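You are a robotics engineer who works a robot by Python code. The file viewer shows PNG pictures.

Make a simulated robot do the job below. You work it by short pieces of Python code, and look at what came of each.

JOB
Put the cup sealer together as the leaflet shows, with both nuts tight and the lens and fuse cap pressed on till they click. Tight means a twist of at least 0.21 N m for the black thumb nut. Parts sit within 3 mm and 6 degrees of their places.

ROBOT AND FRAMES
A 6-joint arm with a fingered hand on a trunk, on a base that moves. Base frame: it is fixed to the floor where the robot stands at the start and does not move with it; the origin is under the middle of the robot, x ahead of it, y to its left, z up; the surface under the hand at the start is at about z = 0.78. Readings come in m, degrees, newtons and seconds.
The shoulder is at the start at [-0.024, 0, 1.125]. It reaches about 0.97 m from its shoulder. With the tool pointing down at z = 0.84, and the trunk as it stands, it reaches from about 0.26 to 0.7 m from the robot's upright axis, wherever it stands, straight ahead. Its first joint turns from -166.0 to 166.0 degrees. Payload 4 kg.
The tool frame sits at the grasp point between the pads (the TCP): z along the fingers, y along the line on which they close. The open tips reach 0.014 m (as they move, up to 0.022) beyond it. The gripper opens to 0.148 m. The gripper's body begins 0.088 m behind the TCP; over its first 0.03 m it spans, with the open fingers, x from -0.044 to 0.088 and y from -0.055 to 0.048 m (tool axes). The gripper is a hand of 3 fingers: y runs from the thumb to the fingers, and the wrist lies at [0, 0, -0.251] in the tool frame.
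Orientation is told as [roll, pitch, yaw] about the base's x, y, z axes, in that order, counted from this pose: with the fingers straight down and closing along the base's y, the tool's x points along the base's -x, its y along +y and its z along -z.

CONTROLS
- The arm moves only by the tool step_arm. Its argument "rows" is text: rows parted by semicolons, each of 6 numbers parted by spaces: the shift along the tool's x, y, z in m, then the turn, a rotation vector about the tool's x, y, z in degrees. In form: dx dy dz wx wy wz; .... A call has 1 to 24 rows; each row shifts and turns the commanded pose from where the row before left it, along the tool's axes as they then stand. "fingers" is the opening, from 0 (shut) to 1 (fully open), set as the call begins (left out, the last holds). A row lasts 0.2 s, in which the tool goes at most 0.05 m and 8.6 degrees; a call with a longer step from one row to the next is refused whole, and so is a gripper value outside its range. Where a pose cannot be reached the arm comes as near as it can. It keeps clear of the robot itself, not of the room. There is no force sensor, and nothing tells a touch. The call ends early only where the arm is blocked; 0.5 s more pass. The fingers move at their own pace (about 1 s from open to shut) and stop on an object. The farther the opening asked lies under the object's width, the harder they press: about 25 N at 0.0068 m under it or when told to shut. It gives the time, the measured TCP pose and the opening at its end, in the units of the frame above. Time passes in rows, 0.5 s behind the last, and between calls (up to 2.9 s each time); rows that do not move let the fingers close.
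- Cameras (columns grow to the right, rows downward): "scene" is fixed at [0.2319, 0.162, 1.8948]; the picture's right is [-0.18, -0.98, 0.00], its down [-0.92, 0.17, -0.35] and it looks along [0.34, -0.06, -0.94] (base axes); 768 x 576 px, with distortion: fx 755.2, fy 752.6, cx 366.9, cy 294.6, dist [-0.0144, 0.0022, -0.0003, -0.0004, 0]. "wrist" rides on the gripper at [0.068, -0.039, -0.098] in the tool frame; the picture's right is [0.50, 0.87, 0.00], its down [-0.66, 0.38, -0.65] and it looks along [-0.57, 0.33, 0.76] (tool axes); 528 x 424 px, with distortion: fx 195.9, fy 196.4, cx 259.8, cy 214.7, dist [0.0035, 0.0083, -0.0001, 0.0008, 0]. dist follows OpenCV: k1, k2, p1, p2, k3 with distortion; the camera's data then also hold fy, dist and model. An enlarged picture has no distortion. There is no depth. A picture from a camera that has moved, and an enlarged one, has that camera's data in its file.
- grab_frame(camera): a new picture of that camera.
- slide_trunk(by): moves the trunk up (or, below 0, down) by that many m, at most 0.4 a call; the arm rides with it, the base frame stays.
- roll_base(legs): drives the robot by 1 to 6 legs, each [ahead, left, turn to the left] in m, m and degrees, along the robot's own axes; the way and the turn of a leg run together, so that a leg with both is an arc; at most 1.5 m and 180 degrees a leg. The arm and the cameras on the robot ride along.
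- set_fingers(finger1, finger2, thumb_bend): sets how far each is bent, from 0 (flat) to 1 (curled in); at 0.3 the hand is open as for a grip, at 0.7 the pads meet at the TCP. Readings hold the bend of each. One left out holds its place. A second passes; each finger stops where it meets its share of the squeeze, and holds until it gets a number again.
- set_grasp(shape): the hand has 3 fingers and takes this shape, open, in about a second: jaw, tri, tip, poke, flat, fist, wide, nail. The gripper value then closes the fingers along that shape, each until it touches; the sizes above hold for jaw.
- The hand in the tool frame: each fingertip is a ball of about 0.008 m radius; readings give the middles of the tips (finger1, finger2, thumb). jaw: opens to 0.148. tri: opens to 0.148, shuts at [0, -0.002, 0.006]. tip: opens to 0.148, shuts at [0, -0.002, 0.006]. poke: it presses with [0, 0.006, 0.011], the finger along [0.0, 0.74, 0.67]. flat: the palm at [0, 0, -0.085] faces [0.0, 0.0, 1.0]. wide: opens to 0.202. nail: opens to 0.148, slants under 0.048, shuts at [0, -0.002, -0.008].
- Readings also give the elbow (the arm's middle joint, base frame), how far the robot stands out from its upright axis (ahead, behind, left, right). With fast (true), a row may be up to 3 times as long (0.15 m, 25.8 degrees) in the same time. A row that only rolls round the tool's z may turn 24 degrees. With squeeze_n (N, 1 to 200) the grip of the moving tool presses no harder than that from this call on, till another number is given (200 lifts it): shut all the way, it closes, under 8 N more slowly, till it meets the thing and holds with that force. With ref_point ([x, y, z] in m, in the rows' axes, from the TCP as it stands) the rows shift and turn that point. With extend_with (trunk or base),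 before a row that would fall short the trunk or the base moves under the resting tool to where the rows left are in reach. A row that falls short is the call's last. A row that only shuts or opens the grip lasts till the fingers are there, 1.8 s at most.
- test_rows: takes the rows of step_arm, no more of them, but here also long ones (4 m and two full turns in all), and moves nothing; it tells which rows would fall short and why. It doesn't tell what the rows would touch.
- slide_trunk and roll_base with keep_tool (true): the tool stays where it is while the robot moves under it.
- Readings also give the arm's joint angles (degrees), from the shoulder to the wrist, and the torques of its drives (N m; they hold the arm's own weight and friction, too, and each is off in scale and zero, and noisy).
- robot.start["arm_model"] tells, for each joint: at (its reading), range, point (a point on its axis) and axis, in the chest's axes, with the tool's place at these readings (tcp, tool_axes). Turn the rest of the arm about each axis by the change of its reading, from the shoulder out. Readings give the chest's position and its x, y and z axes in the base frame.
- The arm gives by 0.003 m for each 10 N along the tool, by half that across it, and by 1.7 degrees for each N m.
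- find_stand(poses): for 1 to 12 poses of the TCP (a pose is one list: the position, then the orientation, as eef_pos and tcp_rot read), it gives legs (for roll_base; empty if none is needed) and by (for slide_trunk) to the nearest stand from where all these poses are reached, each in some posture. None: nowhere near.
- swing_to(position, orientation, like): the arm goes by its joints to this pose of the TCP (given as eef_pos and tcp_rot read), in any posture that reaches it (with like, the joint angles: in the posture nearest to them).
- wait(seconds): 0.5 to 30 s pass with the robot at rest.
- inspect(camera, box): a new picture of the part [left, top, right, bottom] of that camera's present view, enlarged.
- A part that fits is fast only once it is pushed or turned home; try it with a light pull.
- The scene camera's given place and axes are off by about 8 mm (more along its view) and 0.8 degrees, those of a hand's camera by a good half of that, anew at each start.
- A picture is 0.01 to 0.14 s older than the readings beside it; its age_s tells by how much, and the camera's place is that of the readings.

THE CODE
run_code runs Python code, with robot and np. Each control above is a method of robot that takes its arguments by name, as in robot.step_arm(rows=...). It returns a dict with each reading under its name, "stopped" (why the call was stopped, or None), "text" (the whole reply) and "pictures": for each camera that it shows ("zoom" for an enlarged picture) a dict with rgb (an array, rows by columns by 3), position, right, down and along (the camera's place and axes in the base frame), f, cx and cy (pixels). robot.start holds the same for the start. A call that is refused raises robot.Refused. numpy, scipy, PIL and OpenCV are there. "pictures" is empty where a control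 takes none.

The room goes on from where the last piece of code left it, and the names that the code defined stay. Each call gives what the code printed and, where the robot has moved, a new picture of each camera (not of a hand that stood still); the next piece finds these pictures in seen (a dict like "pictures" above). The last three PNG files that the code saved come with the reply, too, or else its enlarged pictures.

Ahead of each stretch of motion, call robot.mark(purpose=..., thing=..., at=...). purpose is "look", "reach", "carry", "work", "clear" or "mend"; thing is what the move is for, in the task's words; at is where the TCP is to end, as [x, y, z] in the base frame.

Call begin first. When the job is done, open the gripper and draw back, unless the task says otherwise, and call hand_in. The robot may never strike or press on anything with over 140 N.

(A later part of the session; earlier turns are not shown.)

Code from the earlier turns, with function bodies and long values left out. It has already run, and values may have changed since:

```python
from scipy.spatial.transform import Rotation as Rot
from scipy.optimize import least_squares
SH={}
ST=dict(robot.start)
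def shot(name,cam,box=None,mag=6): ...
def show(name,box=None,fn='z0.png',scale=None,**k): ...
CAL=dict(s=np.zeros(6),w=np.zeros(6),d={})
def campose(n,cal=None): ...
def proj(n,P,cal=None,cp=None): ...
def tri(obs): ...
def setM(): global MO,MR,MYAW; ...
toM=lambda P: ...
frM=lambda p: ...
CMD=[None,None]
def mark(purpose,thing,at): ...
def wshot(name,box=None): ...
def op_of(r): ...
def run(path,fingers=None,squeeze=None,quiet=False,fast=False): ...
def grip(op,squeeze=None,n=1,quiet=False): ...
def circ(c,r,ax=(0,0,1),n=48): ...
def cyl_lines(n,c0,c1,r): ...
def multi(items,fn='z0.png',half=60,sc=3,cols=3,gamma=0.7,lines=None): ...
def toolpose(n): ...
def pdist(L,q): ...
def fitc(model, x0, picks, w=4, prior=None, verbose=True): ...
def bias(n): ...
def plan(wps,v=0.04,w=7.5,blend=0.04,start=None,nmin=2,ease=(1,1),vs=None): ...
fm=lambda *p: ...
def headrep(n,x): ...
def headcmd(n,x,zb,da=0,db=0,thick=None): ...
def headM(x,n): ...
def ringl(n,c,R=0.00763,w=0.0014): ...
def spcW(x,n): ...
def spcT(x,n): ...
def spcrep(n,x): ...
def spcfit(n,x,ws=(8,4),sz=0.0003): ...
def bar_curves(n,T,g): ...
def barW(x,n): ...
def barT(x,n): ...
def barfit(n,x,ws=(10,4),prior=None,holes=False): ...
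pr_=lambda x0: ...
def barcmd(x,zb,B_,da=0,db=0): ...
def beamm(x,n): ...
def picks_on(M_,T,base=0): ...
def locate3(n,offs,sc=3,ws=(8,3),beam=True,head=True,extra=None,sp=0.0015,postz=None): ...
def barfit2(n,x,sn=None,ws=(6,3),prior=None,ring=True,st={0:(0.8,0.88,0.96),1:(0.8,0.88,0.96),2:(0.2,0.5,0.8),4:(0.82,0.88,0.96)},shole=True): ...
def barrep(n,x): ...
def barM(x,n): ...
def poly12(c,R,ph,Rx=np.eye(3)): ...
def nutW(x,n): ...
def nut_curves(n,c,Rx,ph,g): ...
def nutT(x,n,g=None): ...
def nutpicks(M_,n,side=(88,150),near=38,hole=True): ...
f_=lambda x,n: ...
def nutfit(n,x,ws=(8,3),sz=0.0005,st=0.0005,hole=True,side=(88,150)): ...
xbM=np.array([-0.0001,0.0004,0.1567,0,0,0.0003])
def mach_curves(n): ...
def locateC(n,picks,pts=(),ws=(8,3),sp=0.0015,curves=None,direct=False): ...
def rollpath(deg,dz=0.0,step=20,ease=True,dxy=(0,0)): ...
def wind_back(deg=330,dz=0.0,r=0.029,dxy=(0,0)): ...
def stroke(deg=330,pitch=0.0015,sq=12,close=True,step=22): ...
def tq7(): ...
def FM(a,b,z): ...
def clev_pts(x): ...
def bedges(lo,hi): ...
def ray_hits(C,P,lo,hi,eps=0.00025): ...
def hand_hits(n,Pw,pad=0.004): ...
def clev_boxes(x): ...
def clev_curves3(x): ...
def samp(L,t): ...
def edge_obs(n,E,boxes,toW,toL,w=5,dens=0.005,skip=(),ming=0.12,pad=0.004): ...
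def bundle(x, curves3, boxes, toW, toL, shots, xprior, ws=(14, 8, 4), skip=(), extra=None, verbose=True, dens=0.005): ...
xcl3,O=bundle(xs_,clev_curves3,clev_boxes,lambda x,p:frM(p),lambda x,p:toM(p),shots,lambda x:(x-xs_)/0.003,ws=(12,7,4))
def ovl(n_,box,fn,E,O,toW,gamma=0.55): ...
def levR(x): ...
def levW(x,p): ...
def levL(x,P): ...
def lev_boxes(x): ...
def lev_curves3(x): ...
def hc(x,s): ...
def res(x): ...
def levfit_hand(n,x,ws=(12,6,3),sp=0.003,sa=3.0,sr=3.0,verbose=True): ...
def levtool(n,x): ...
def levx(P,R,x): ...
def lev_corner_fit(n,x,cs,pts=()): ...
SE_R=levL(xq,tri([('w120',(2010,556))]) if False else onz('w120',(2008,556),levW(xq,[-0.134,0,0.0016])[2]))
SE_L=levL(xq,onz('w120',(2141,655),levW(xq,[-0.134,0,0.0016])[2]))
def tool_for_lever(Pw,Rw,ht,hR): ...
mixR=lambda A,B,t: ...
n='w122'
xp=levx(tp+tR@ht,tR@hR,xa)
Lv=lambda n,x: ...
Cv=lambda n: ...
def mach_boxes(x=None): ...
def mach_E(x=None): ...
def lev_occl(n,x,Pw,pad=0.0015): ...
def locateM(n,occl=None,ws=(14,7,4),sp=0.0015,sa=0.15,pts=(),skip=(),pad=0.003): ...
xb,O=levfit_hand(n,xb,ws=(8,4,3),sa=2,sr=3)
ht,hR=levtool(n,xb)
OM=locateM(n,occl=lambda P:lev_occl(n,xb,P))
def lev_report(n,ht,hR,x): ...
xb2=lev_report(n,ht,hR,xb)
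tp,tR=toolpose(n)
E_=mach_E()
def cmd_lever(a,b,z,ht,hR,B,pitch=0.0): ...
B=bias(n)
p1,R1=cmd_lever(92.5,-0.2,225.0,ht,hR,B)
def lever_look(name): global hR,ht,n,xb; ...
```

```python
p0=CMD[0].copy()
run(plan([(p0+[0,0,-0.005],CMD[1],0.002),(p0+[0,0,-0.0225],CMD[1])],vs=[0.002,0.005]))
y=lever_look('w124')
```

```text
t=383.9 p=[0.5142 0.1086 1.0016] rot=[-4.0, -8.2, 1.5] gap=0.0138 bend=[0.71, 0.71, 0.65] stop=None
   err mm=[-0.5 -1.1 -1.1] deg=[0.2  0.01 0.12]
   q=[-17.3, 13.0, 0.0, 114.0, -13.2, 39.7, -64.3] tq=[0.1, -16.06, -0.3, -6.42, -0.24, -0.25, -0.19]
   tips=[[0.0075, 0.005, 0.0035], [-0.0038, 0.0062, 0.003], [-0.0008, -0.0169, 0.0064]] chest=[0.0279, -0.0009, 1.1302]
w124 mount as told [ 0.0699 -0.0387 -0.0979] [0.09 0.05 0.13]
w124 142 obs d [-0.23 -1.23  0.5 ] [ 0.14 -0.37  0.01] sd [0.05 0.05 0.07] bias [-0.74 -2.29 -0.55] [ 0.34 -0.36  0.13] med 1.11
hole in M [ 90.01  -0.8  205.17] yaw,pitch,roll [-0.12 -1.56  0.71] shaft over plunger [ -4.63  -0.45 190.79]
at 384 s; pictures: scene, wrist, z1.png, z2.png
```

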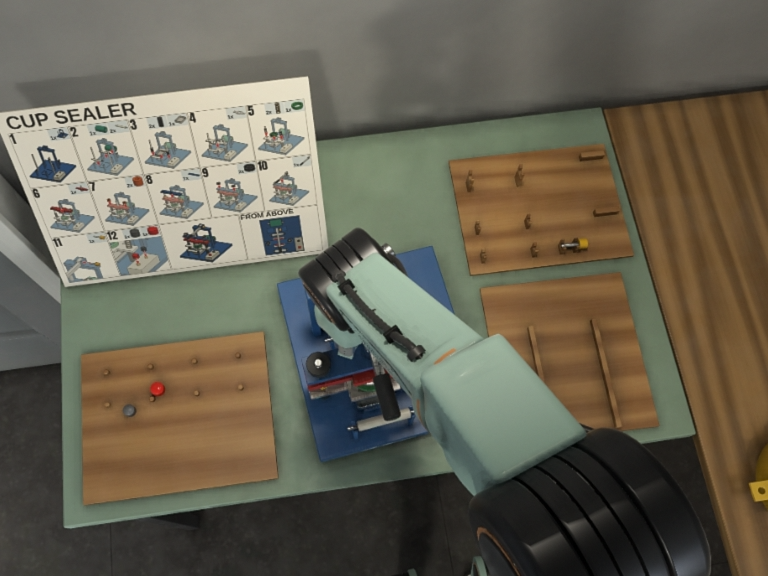

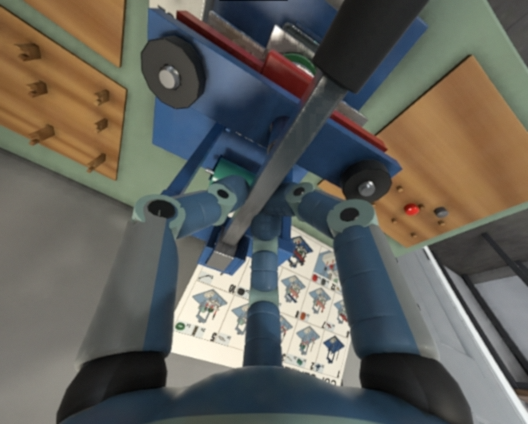

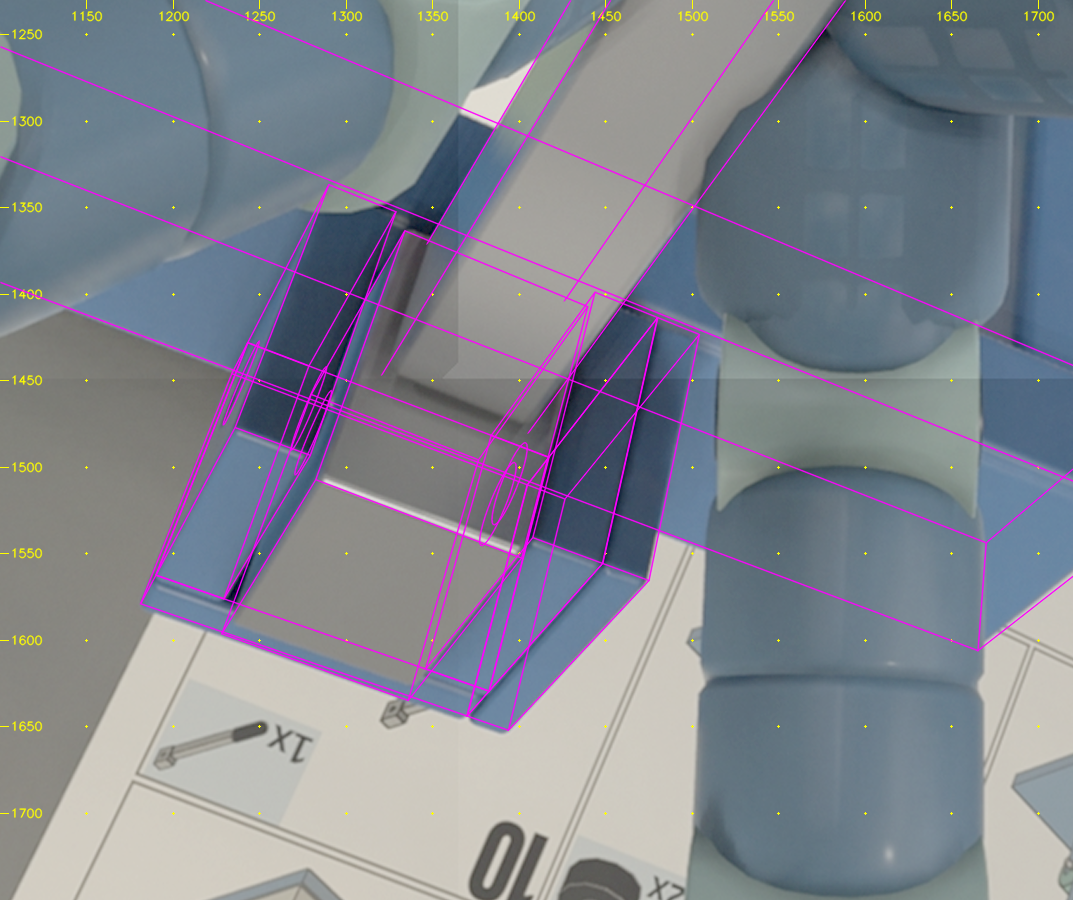

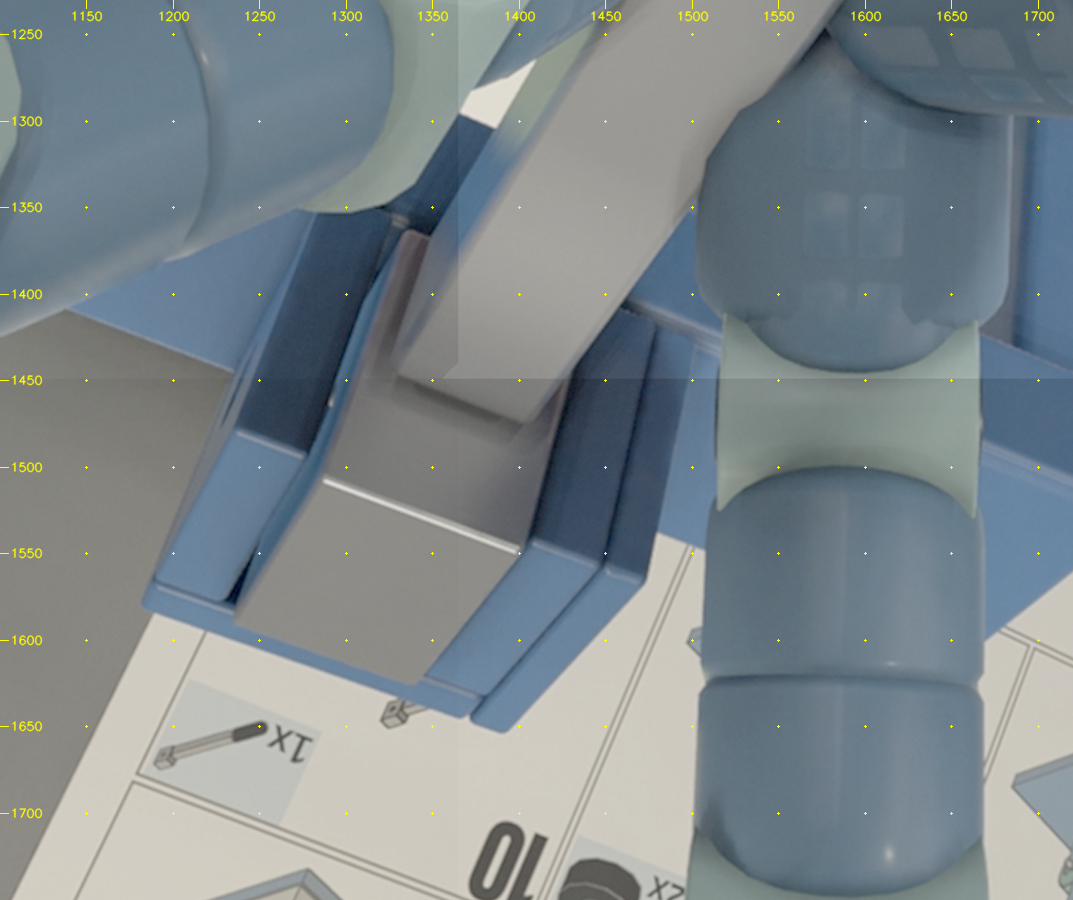

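```python
tp,tR=toolpose('w123')
x3,_=levfit_hand('w123',levx(fm(92.97,-0.07,224.33),MR,xb),ws=(6,4,3),sa=2,sr=3,verbose=False); ht,hR=levtool('w123',x3)
lev_report('w123',ht,hR,x3)
y=lev_report('w124',ht,hR,x3); xb=y
show('w124',[1100,1230,1720,1750],'z1.png',gamma=0.5,lines=Lv('w124',y))
show('w124',[1500,300,2300,1100],'z2.png',gamma=0.5,lines=Lv('w124',y))
```

```text
hole in M [ 92.94  -0.08 224.34] yaw,pitch,roll [0.19 0.11 0.04] shaft over plunger [ -2.08  -0.38 212.72]
hole in M [ 93.35  -0.26 202.47] yaw,pitch,roll [ 0.17  0.09 -0.01] shaft over plunger [ -1.67  -0.54 190.82]
at 384 s; pictures: z1.png, z2.png
```

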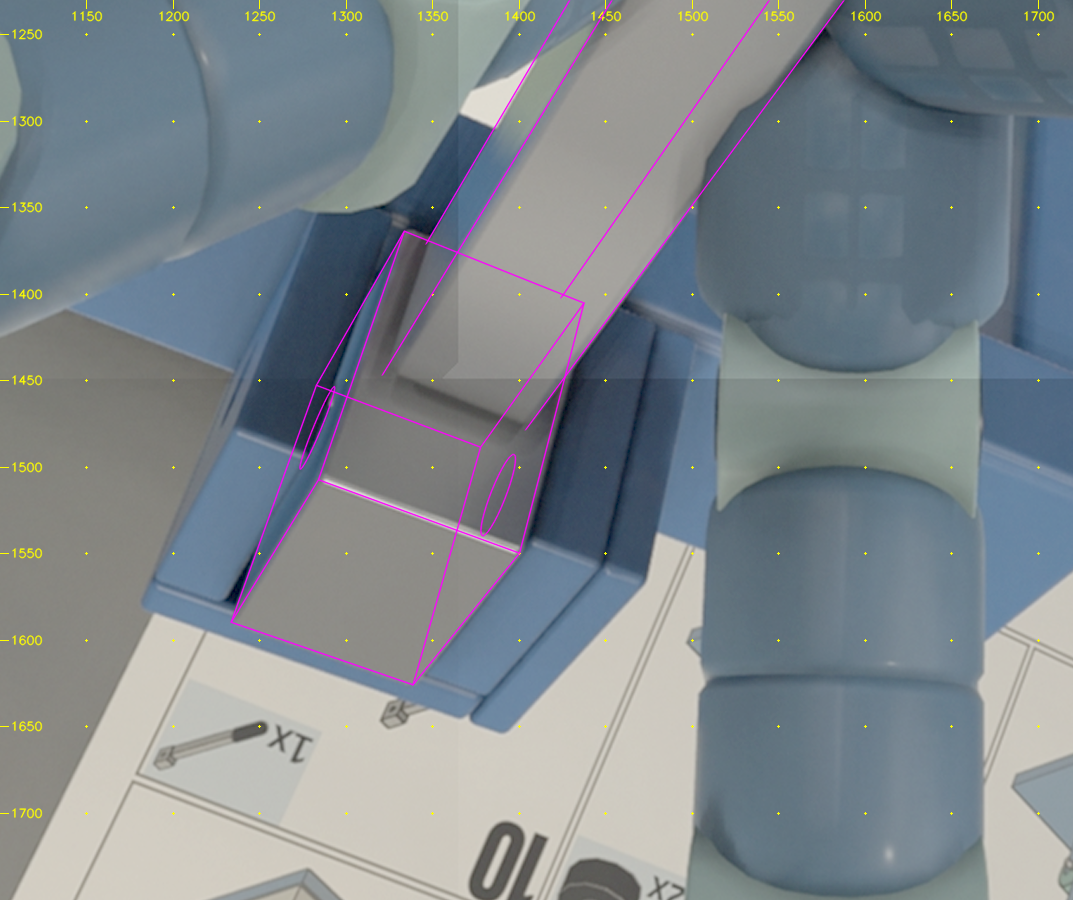

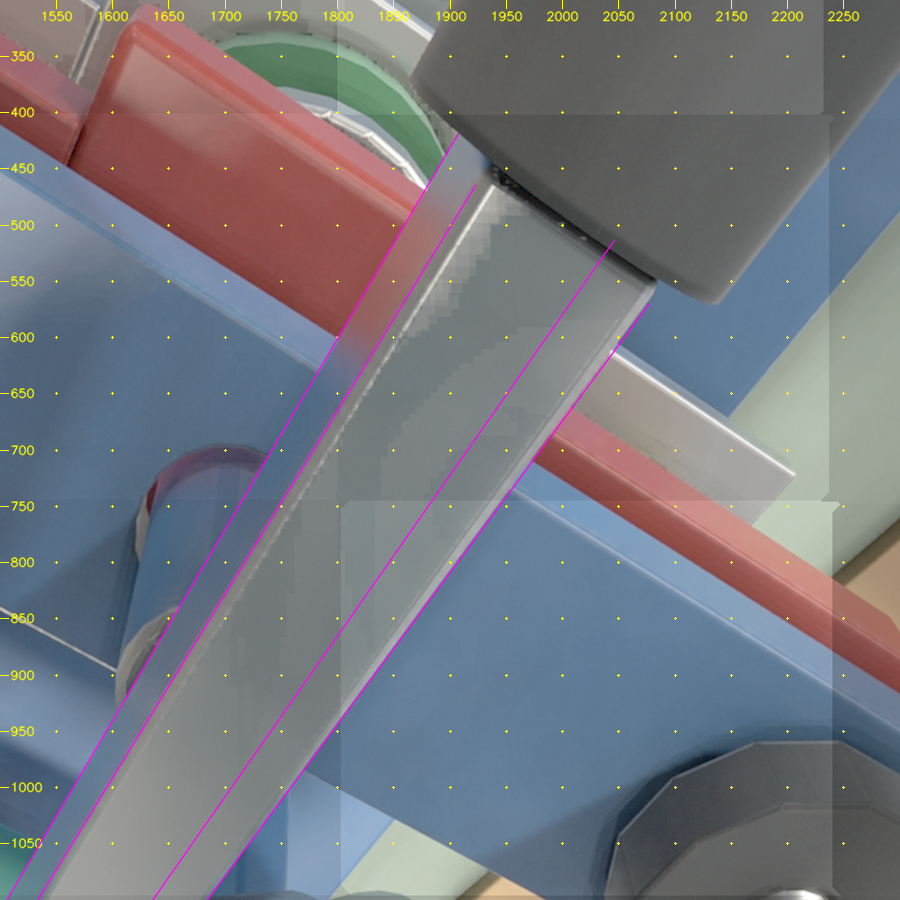

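```python
tq0=ST['joint torques']
p0=CMD[0].copy()
run(plan([(p0+MR@np.array([0.0020,0,-0.0020]),CMD[1],0.0005),(p0+MR@np.array([0.0023,0,-0.0032]),CMD[1])],v=0.0012))
print(np.array(ST['joint torques'])-tq0)
n='w125'; wshot(n); tp,tR=toolpose(n)
xb=levx(tp+tR@ht,tR@hR,xb)
OM=locateM(n,occl=lambda P:lev_occl(n,xb,P))
y=lev_report(n,ht,hR,xb)
show(n,[1130,1300,1560,1720],'z1.png',gamma=0.5,lines=Lv(n,y)); show(n,[1130,1300,1560,1720],'z0.png',gamma=0.5)
show(n,[1500,300,2300,1100],'z2.png',gamma=0.5,lines=Lv(n,y))
```

```text
t=385.2 p=[0.5163 0.1094 0.9983] rot=[-4.0, -8.2, 1.5] gap=0.0138 bend=[0.71, 0.71, 0.65] stop=None
   err mm=[-0.7 -0.5 -1.1] deg=[0.2  0.01 0.12]
   q=[-17.3, 13.5, 0.0, 113.8, -13.3, 39.4, -64.2] tq=[0.12, -16.04, -0.46, -6.81, -0.29, -0.25, -0.15]
   tips=[[0.0075, 0.005, 0.0035], [-0.0038, 0.0062, 0.003], [-0.0008, -0.0169, 0.0064]] chest=[0.0279, -0.0009, 1.1302]
[ 0.02  0.02 -0.16 -0.39 -0.05  0.    0.04]
w125 mount as told [ 0.0693 -0.0399 -0.0994] [0.13 0.02 0.19]
w125 149 obs d [-0.42 -1.    0.65] [-0.05 -0.24 -0.06] sd [0.05 0.06 0.06] bias [-1.12 -1.45 -0.5 ] [ 0.15 -0.24  0.06] med 1.17
hole in M [ 95.33   0.53 199.19] yaw,pitch,roll [ 0.09  0.23 -0.18] shaft over plunger [  0.29   0.34 187.77]
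at 385 s; pictures: scene, wrist, z1.png, z0.png, z2.png
```

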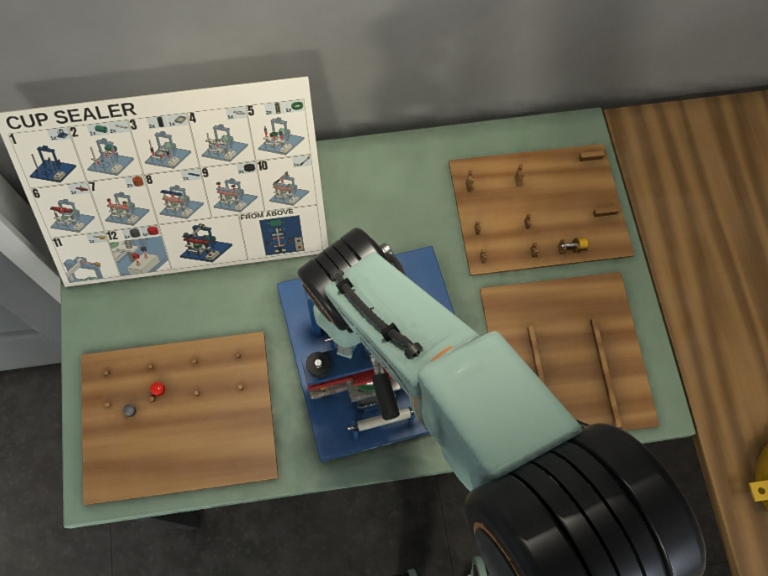

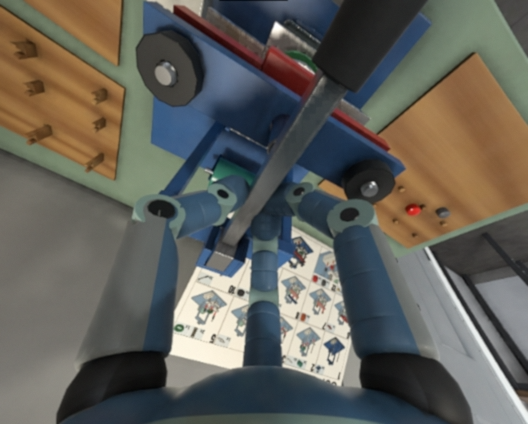

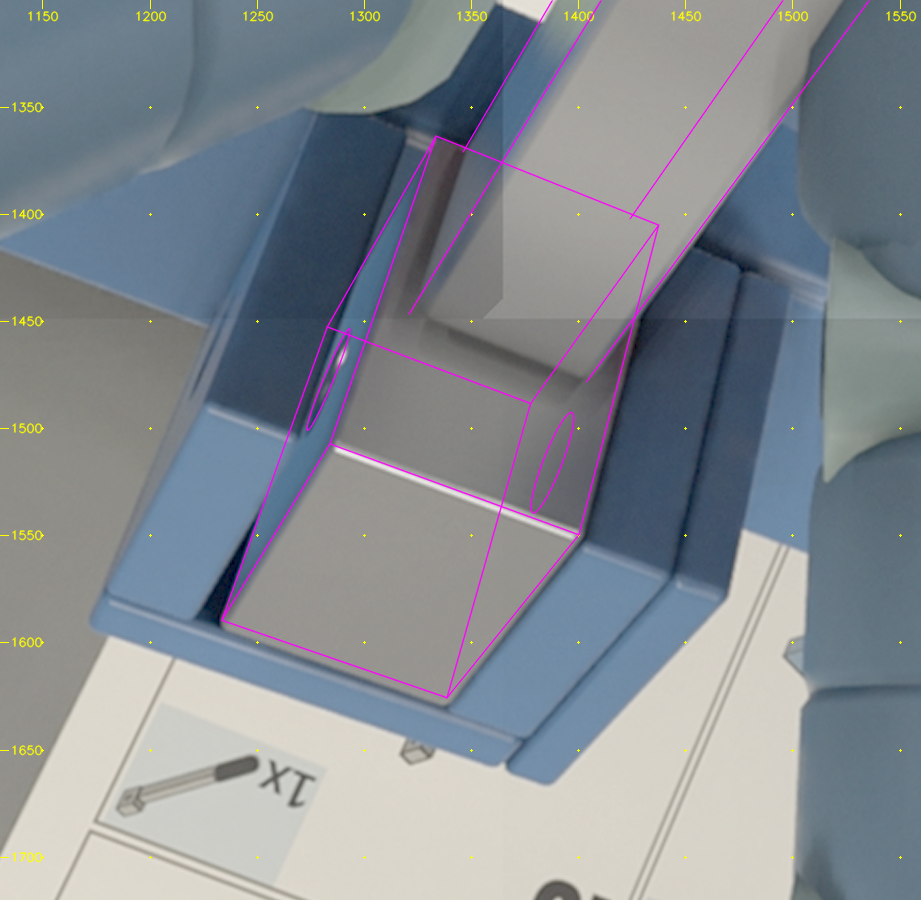

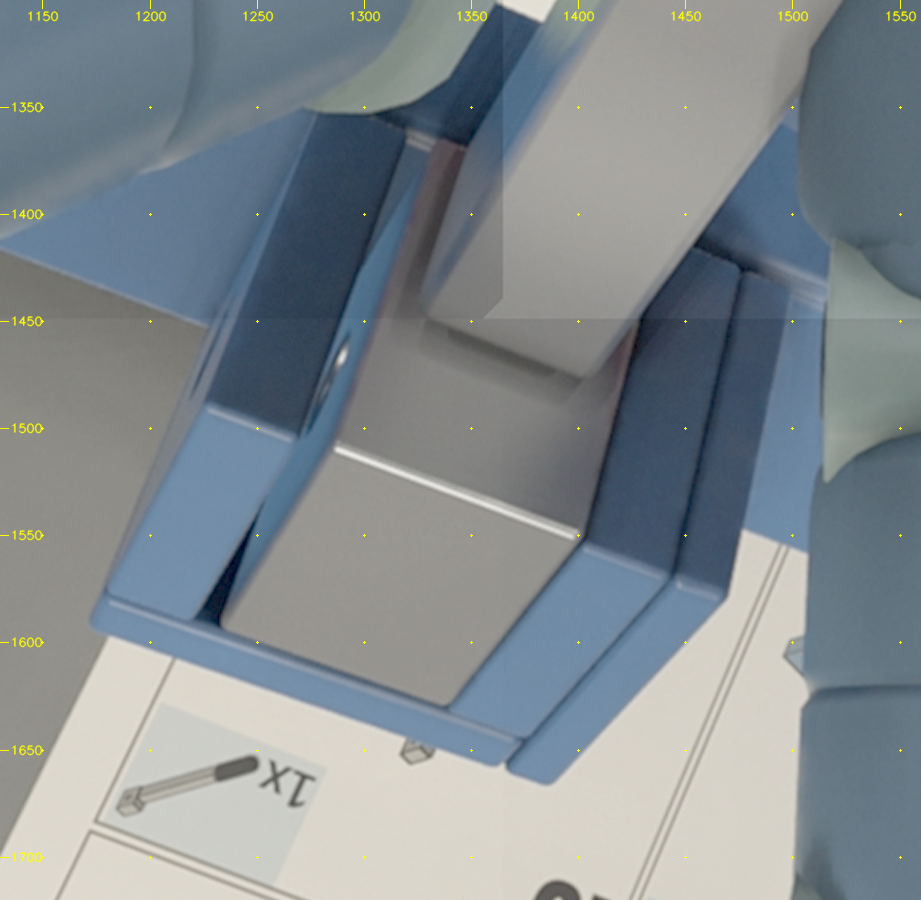

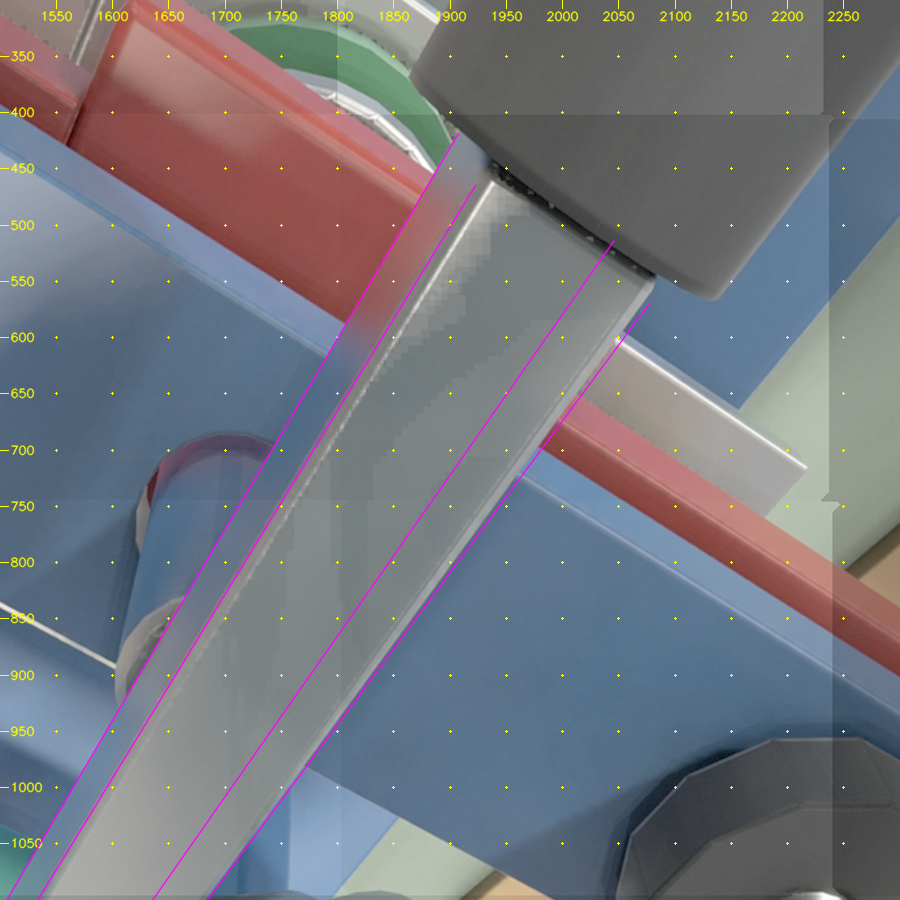

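```python
mark('clear','lever',CMD[0]+[0,0,0.03])
grip(0,squeeze=3,n=2)
grip(op_of(0.029))
n='w126'; wshot(n)
y0=y.copy()
CAL['d'][n]=CAL['d']['w125'].copy()
OM=locateM(n,occl=lambda P:lev_occl(n,y0,P,pad=0.003))
show(n,[1130,1300,1560,1720],'z1.png',gamma=0.5,lines=Lv(n,y0)); show(n,[1130,1300,1560,1720],'z0.png',gamma=0.5)
show(n,[1400,300,2300,1300],'z2.png',gamma=0.5,lines=Lv(n,y0))
```

```text
t=386.1 p=[0.5163 0.1094 0.9988] rot=[-4.0, -8.2, 1.5] gap=0.0142 bend=[0.7, 0.71, 0.65] stop=None
   err mm=[-0.7 -0.5 -0.6] deg=[0.2  0.01 0.12]
   q=[-17.3, 13.5, 0.0, 113.8, -13.3, 39.5, -64.2] tq=[-0.26, -15.97, -0.37, -6.08, -0.18, -0.12, -0.26]
   tips=[[0.0081, 0.0057, 0.0038], [-0.0038, 0.0062, 0.003], [-0.0001, -0.0182, 0.0058]] chest=[0.0278, -0.0009, 1.1302]
t=387.3 p=[0.5162 0.1093 0.9978] rot=[-4.0, -8.1, 1.5] gap=0.0441 bend=[0.59, 0.59, 0.58] stop=None
   err mm=[-0.8 -0.6 -1.6] deg=[0.2  0.11 0.12]
   q=[-17.3, 13.6, 0.0, 113.8, -13.4, 39.3, -64.1] tq=[-0.02, -15.24, -0.38, -5.82, -0.19, -0.17, -0.23]
   tips=[[0.0247, 0.0151, 0.0057], [-0.0249, 0.0148, 0.0061], [-0.0003, -0.0295, 0.0049]] chest=[0.0277, -0.0009, 1.1302]
w126 mount as told [ 0.0694 -0.0398 -0.0994] [ 0.15 -0.04  0.19]
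w126 122 obs d [-0.51 -0.92  0.92] [ 0.04 -0.17 -0.1 ] sd [0.05 0.06 0.08] bias [-1.31 -1.47 -0.73] [ 0.24 -0.06  0.02] med 0.93
at 387 s; pictures: scene, wrist, z1.png, z0.png, z2.png
```

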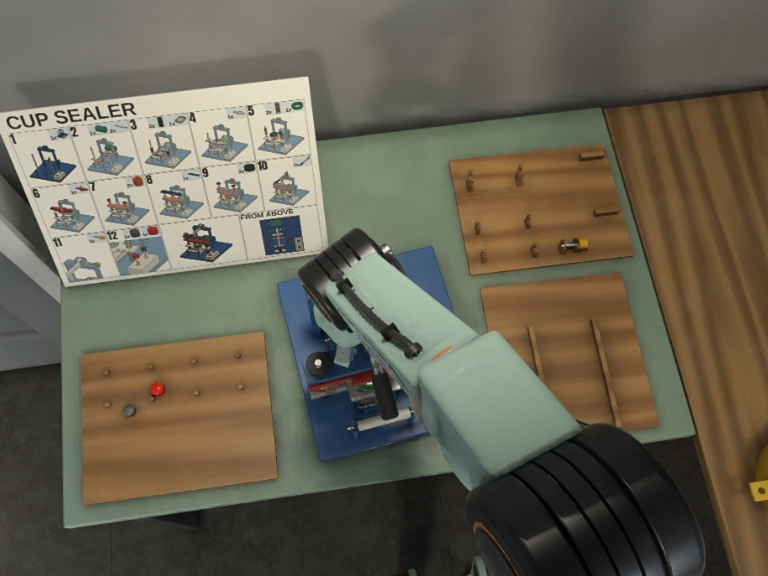

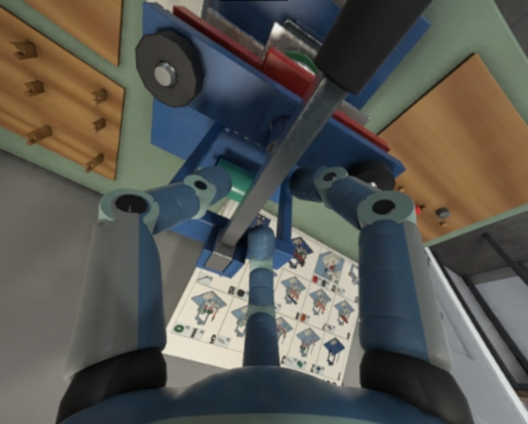

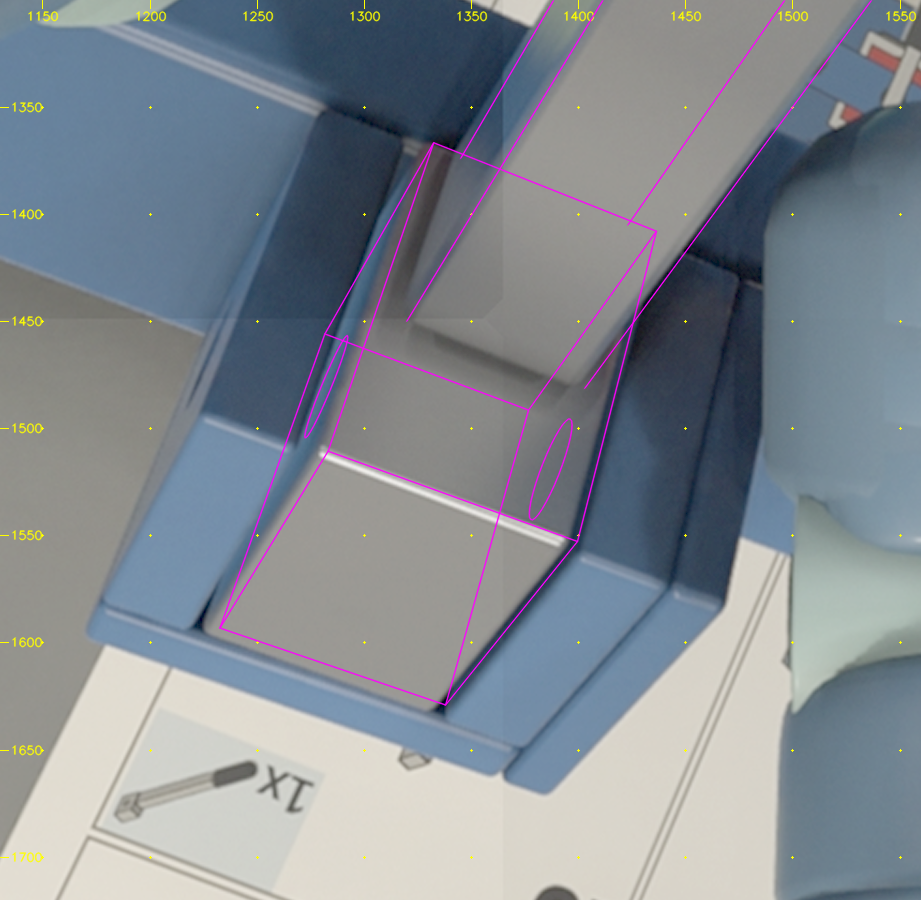

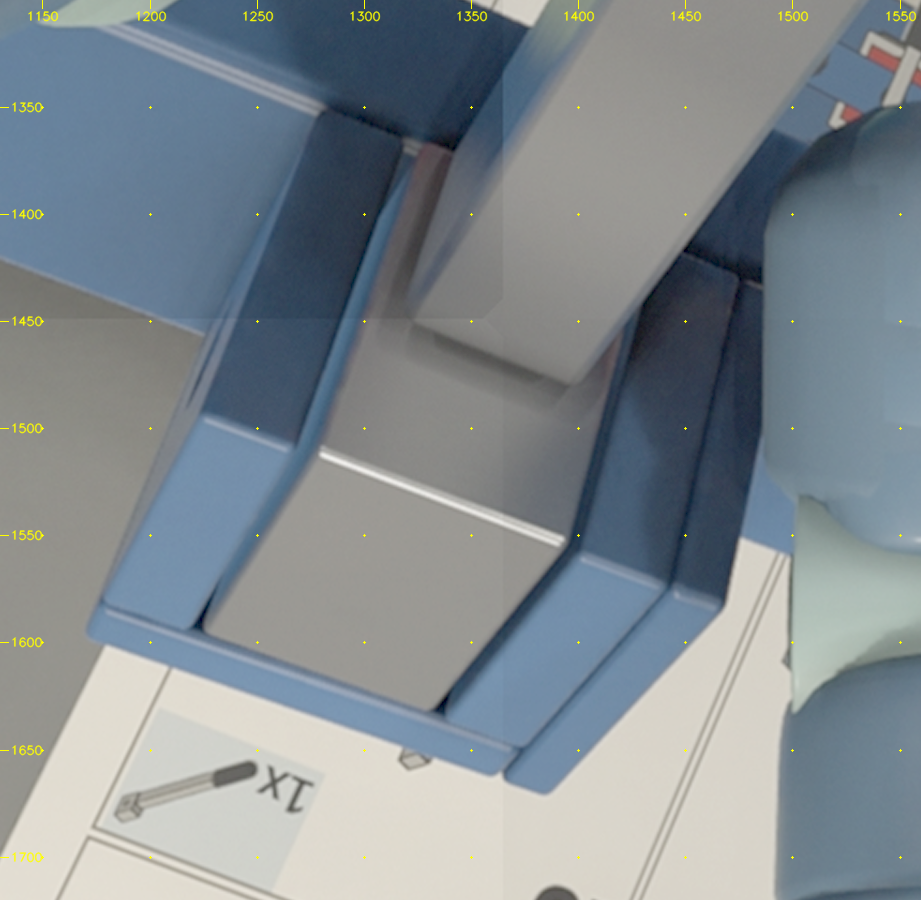

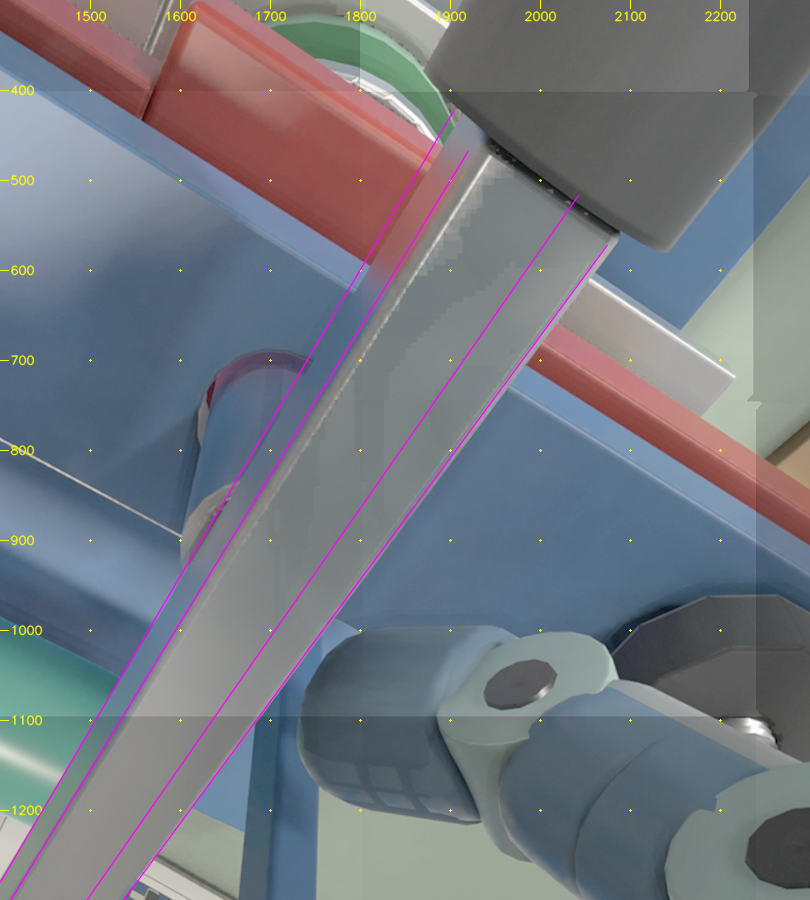

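```python
xLM,_=levfit_hand('w126',levx(fm(95.3,-0.2,199.6),MR@Rot.from_euler('z',-0.6,degrees=True).as_matrix(),xb),ws=(5,3),sa=1,sr=1,verbose=False)
print('lever in M',(toM(xLM[:3])*1e3).round(2),np.degrees(Rot.from_matrix(MR.T@levR(xLM)).as_euler('ZYX')).round(2))
# pin: x = [inner face centre (3), yaw*0.03, pitch*0.03, Lshaft, Lhead, Rhead, Rshaft]
def pin_ax(x): return Rot.from_euler('ZX',[x[3]/0.03,x[4]/0.03]).as_matrix()[:,1]
def pin_lines(n,x):
    a=pin_ax(x); c=x[:3]
    return cyl_lines(n,c-a*x[6],c,x[7])+cyl_lines(n,c,c+a*(x[5]-0.0015),x[8])+[proj(n,circ(c+a*x[5],x[8]-0.0012,a))]
xpn=np.array([0.6425,-0.2735,0.8026,np.radians(-3)*0.03,0,0.031,0.015,0.008,0.003])
shot('s126','scene',[520,200,640,290])
items=[(k,np.ravel(proj(k,xpn[:3]+[0,0.006,0]))) for k in ['s126','w113','w62']]
multi(items,'z0.png',half=130,sc=2,cols=2,lines={k:pin_lines(k,xpn) for k,_ in items})
items=[(k,np.ravel(proj(k,xpn[:3]+[0,0.002,0]))) for k in ['w118','w121']]
multi(items,'z1.png',half=280,sc=1.2,cols=2,lines={k:pin_lines(k,xpn) for k,_ in items})
```

```text
lever in M [ 95.53  -0.14 199.86] [-0.44 -0.22  0.01]
at 387 s; pictures: z0.png, z1.png
```

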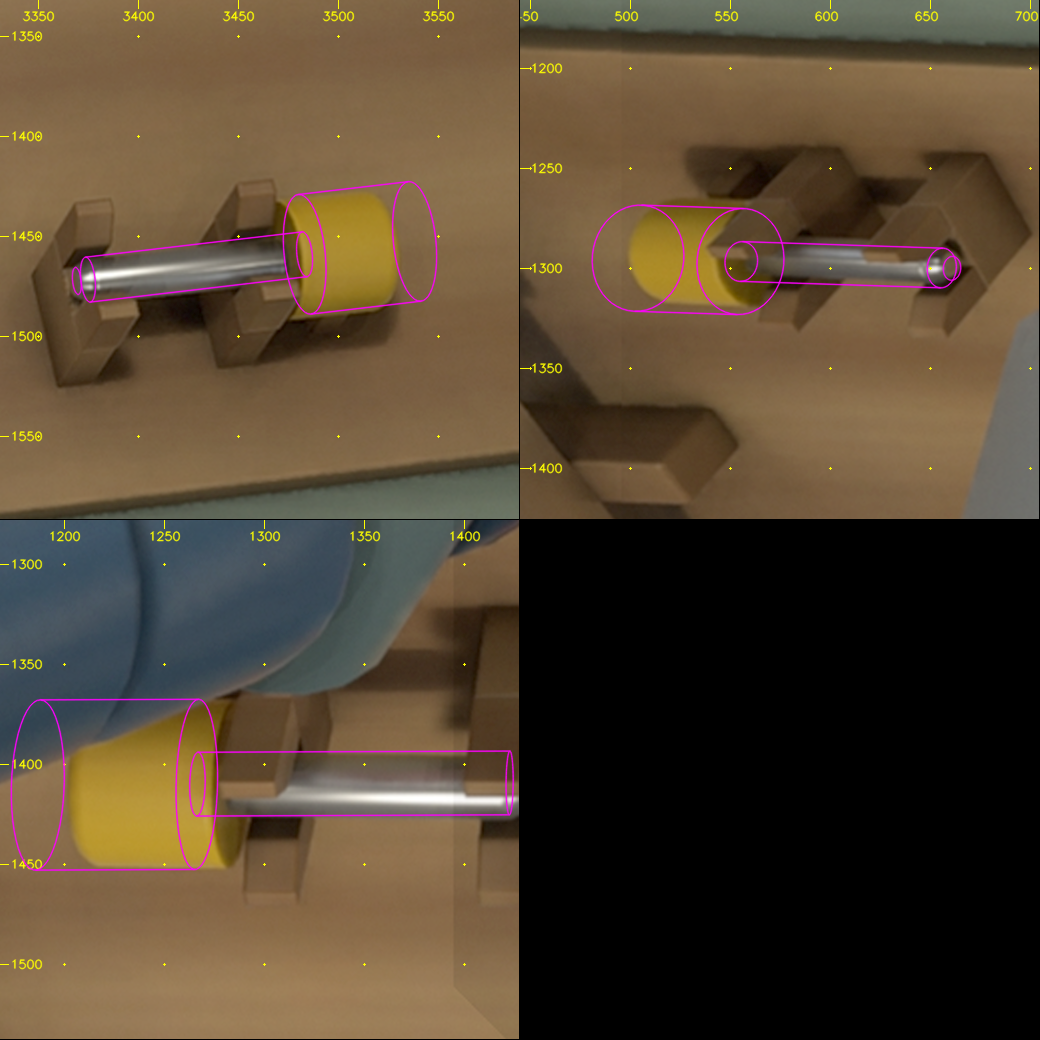

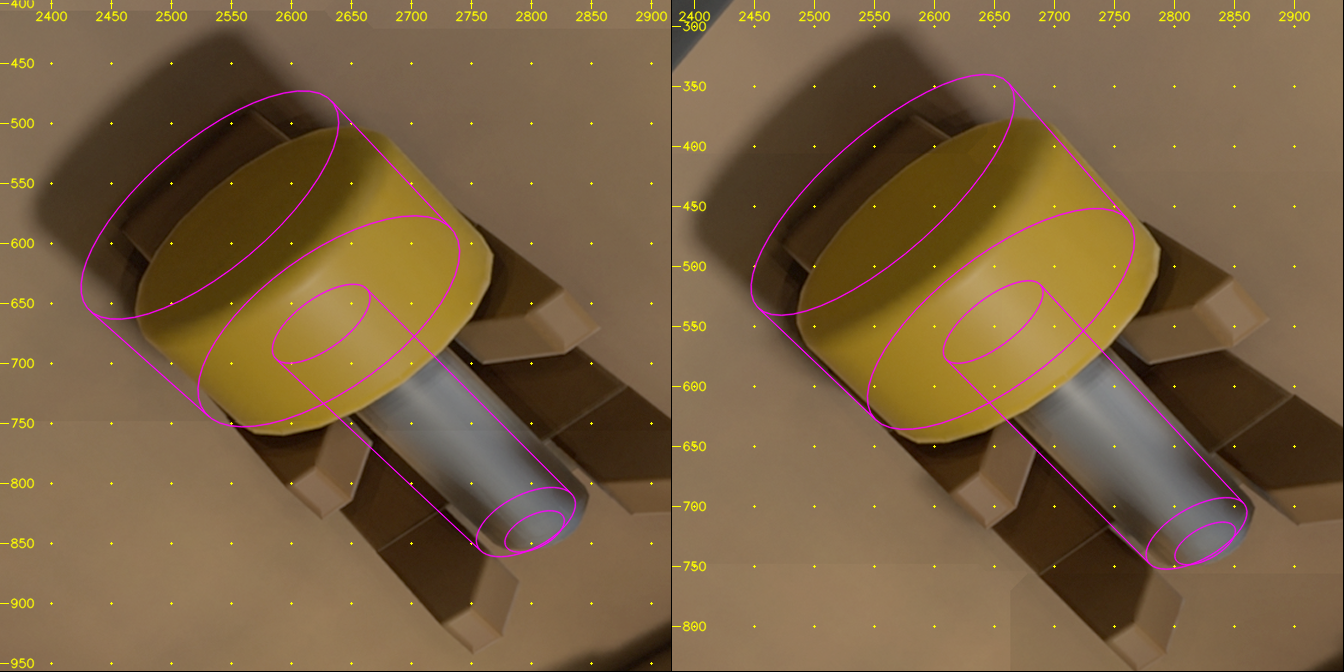

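```python
def near_curve(n,x,q,cands,model):
    M_=model(x,n); return min(cands,key=lambda i:abs(pdist(M_[i],np.array(q,float))[0]))
pinm=lambda x,n:pin_lines(n,x)
raw={'w118':[((0,),[(2472,640),(2510,580),(2560,535),(2620,505)]),((2,3),[(2715,548),(2515,718)]),((1,),[(2766,610),(2740,675),(2690,715),(2610,755)]),((6,7),[(2775,732),(2815,771),(2695,766),(2740,812)]),((5,),[(2846,812),(2790,855)])],
 's126':[((2,3),[(3500,1429),(3500,1490)]),((0,),[(3529,1460)]),((1,),[(3468,1440)]),((6,7),[(3410,1458),(3410,1480)]),((8,),[(3364,1472)])],
 'w113':[((0,),[(501,1292)]),((2,3),[(525,1266),(530,1318)]),((6,7),[(610,1286),(610,1305)]),((8,),[(666,1298)])],
 'w62':[((0,),[(1203,1415)]),((2,3),[(1245,1451)]),((1,),[(1292,1432)]),((6,7),[(1360,1394),(1360,1426)]),((8,),[(1437,1410)])]}
x0=xpn.copy(); x0[1]+=0.003; x0[5]=0.029; x0[6]=0.014
pk=[(k,near_curve(k,x0,q,c,pinm),q) for k,v in raw.items() for c,qs in v for q in qs]
xpn=fitc(pinm,x0,pk,w=3,prior=lambda x:np.r_[(x[4])/0.0005])
items=[(k,np.ravel(proj(k,xpn[:3]+[0,0.006,0]))) for k in ['s126','w113','w62']]
multi(items,'z0.png',half=130,sc=2,cols=2,lines={k:pin_lines(k,xpn) for k,_ in items})
show('w118',[2400,430,3050,1000],'z1.png',gamma=0.5,lines=pin_lines('w118',xpn))
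Rp=Rot.from_euler('z',xpn[3]/0.03).as_matrix()
for nm,obs in dict(nearpost_top_a=[('s126',(3462,1473)),('w118',(2826,637))],nearpost_top_b=[('s126',(3481,1481)),('w118',(2800,655))],farpost_top=[('s126',(3468,1422)),('w118',(2600,798))]).items():
    P_=tri(obs); P_=P_[0] if isinstance(P_,tuple) else P_; print(nm,((P_-xpn[:3])@Rp*1e3).round(1))
```

```text
fit [ 641.76 -270.5   802.48   -1.21    1.66   29.78   12.72    7.99    2.63] sd [0.04 0.19 0.16 0.12 0.3  0.24 0.16 0.05 0.09] 
  res [ 1.4 -2.9 -2.8  0.3 -0.1  0.6  0.7 -0.1 -0.1  0.1 -2.7 -0.1 -3.  -1.9  1.6 -3.9  0.8  1.5 -1.  -3.2  2.9  0.1  0.5 -1.3 -0.2 -1.1 -3.4 -0.7 -0.9 -1.1  4.1
  3.   0.8  4.2 -0.1  3.3]
Traceback (most recent call last):
  File "code274", line 17, in <module>
    P_=tri(obs); P_=P_[0] if isinstance(P_,tuple) else P_; print(nm,((P_-xpn[:3])@Rp*1e3).round(1))
  File "code14", line 21, in tri
    for n,uv in obs.items():
                ^^^^^^^^^
AttributeError: 'list' object has no attribute 'items'
at 387 s; pictures: z0.png, z1.png
```

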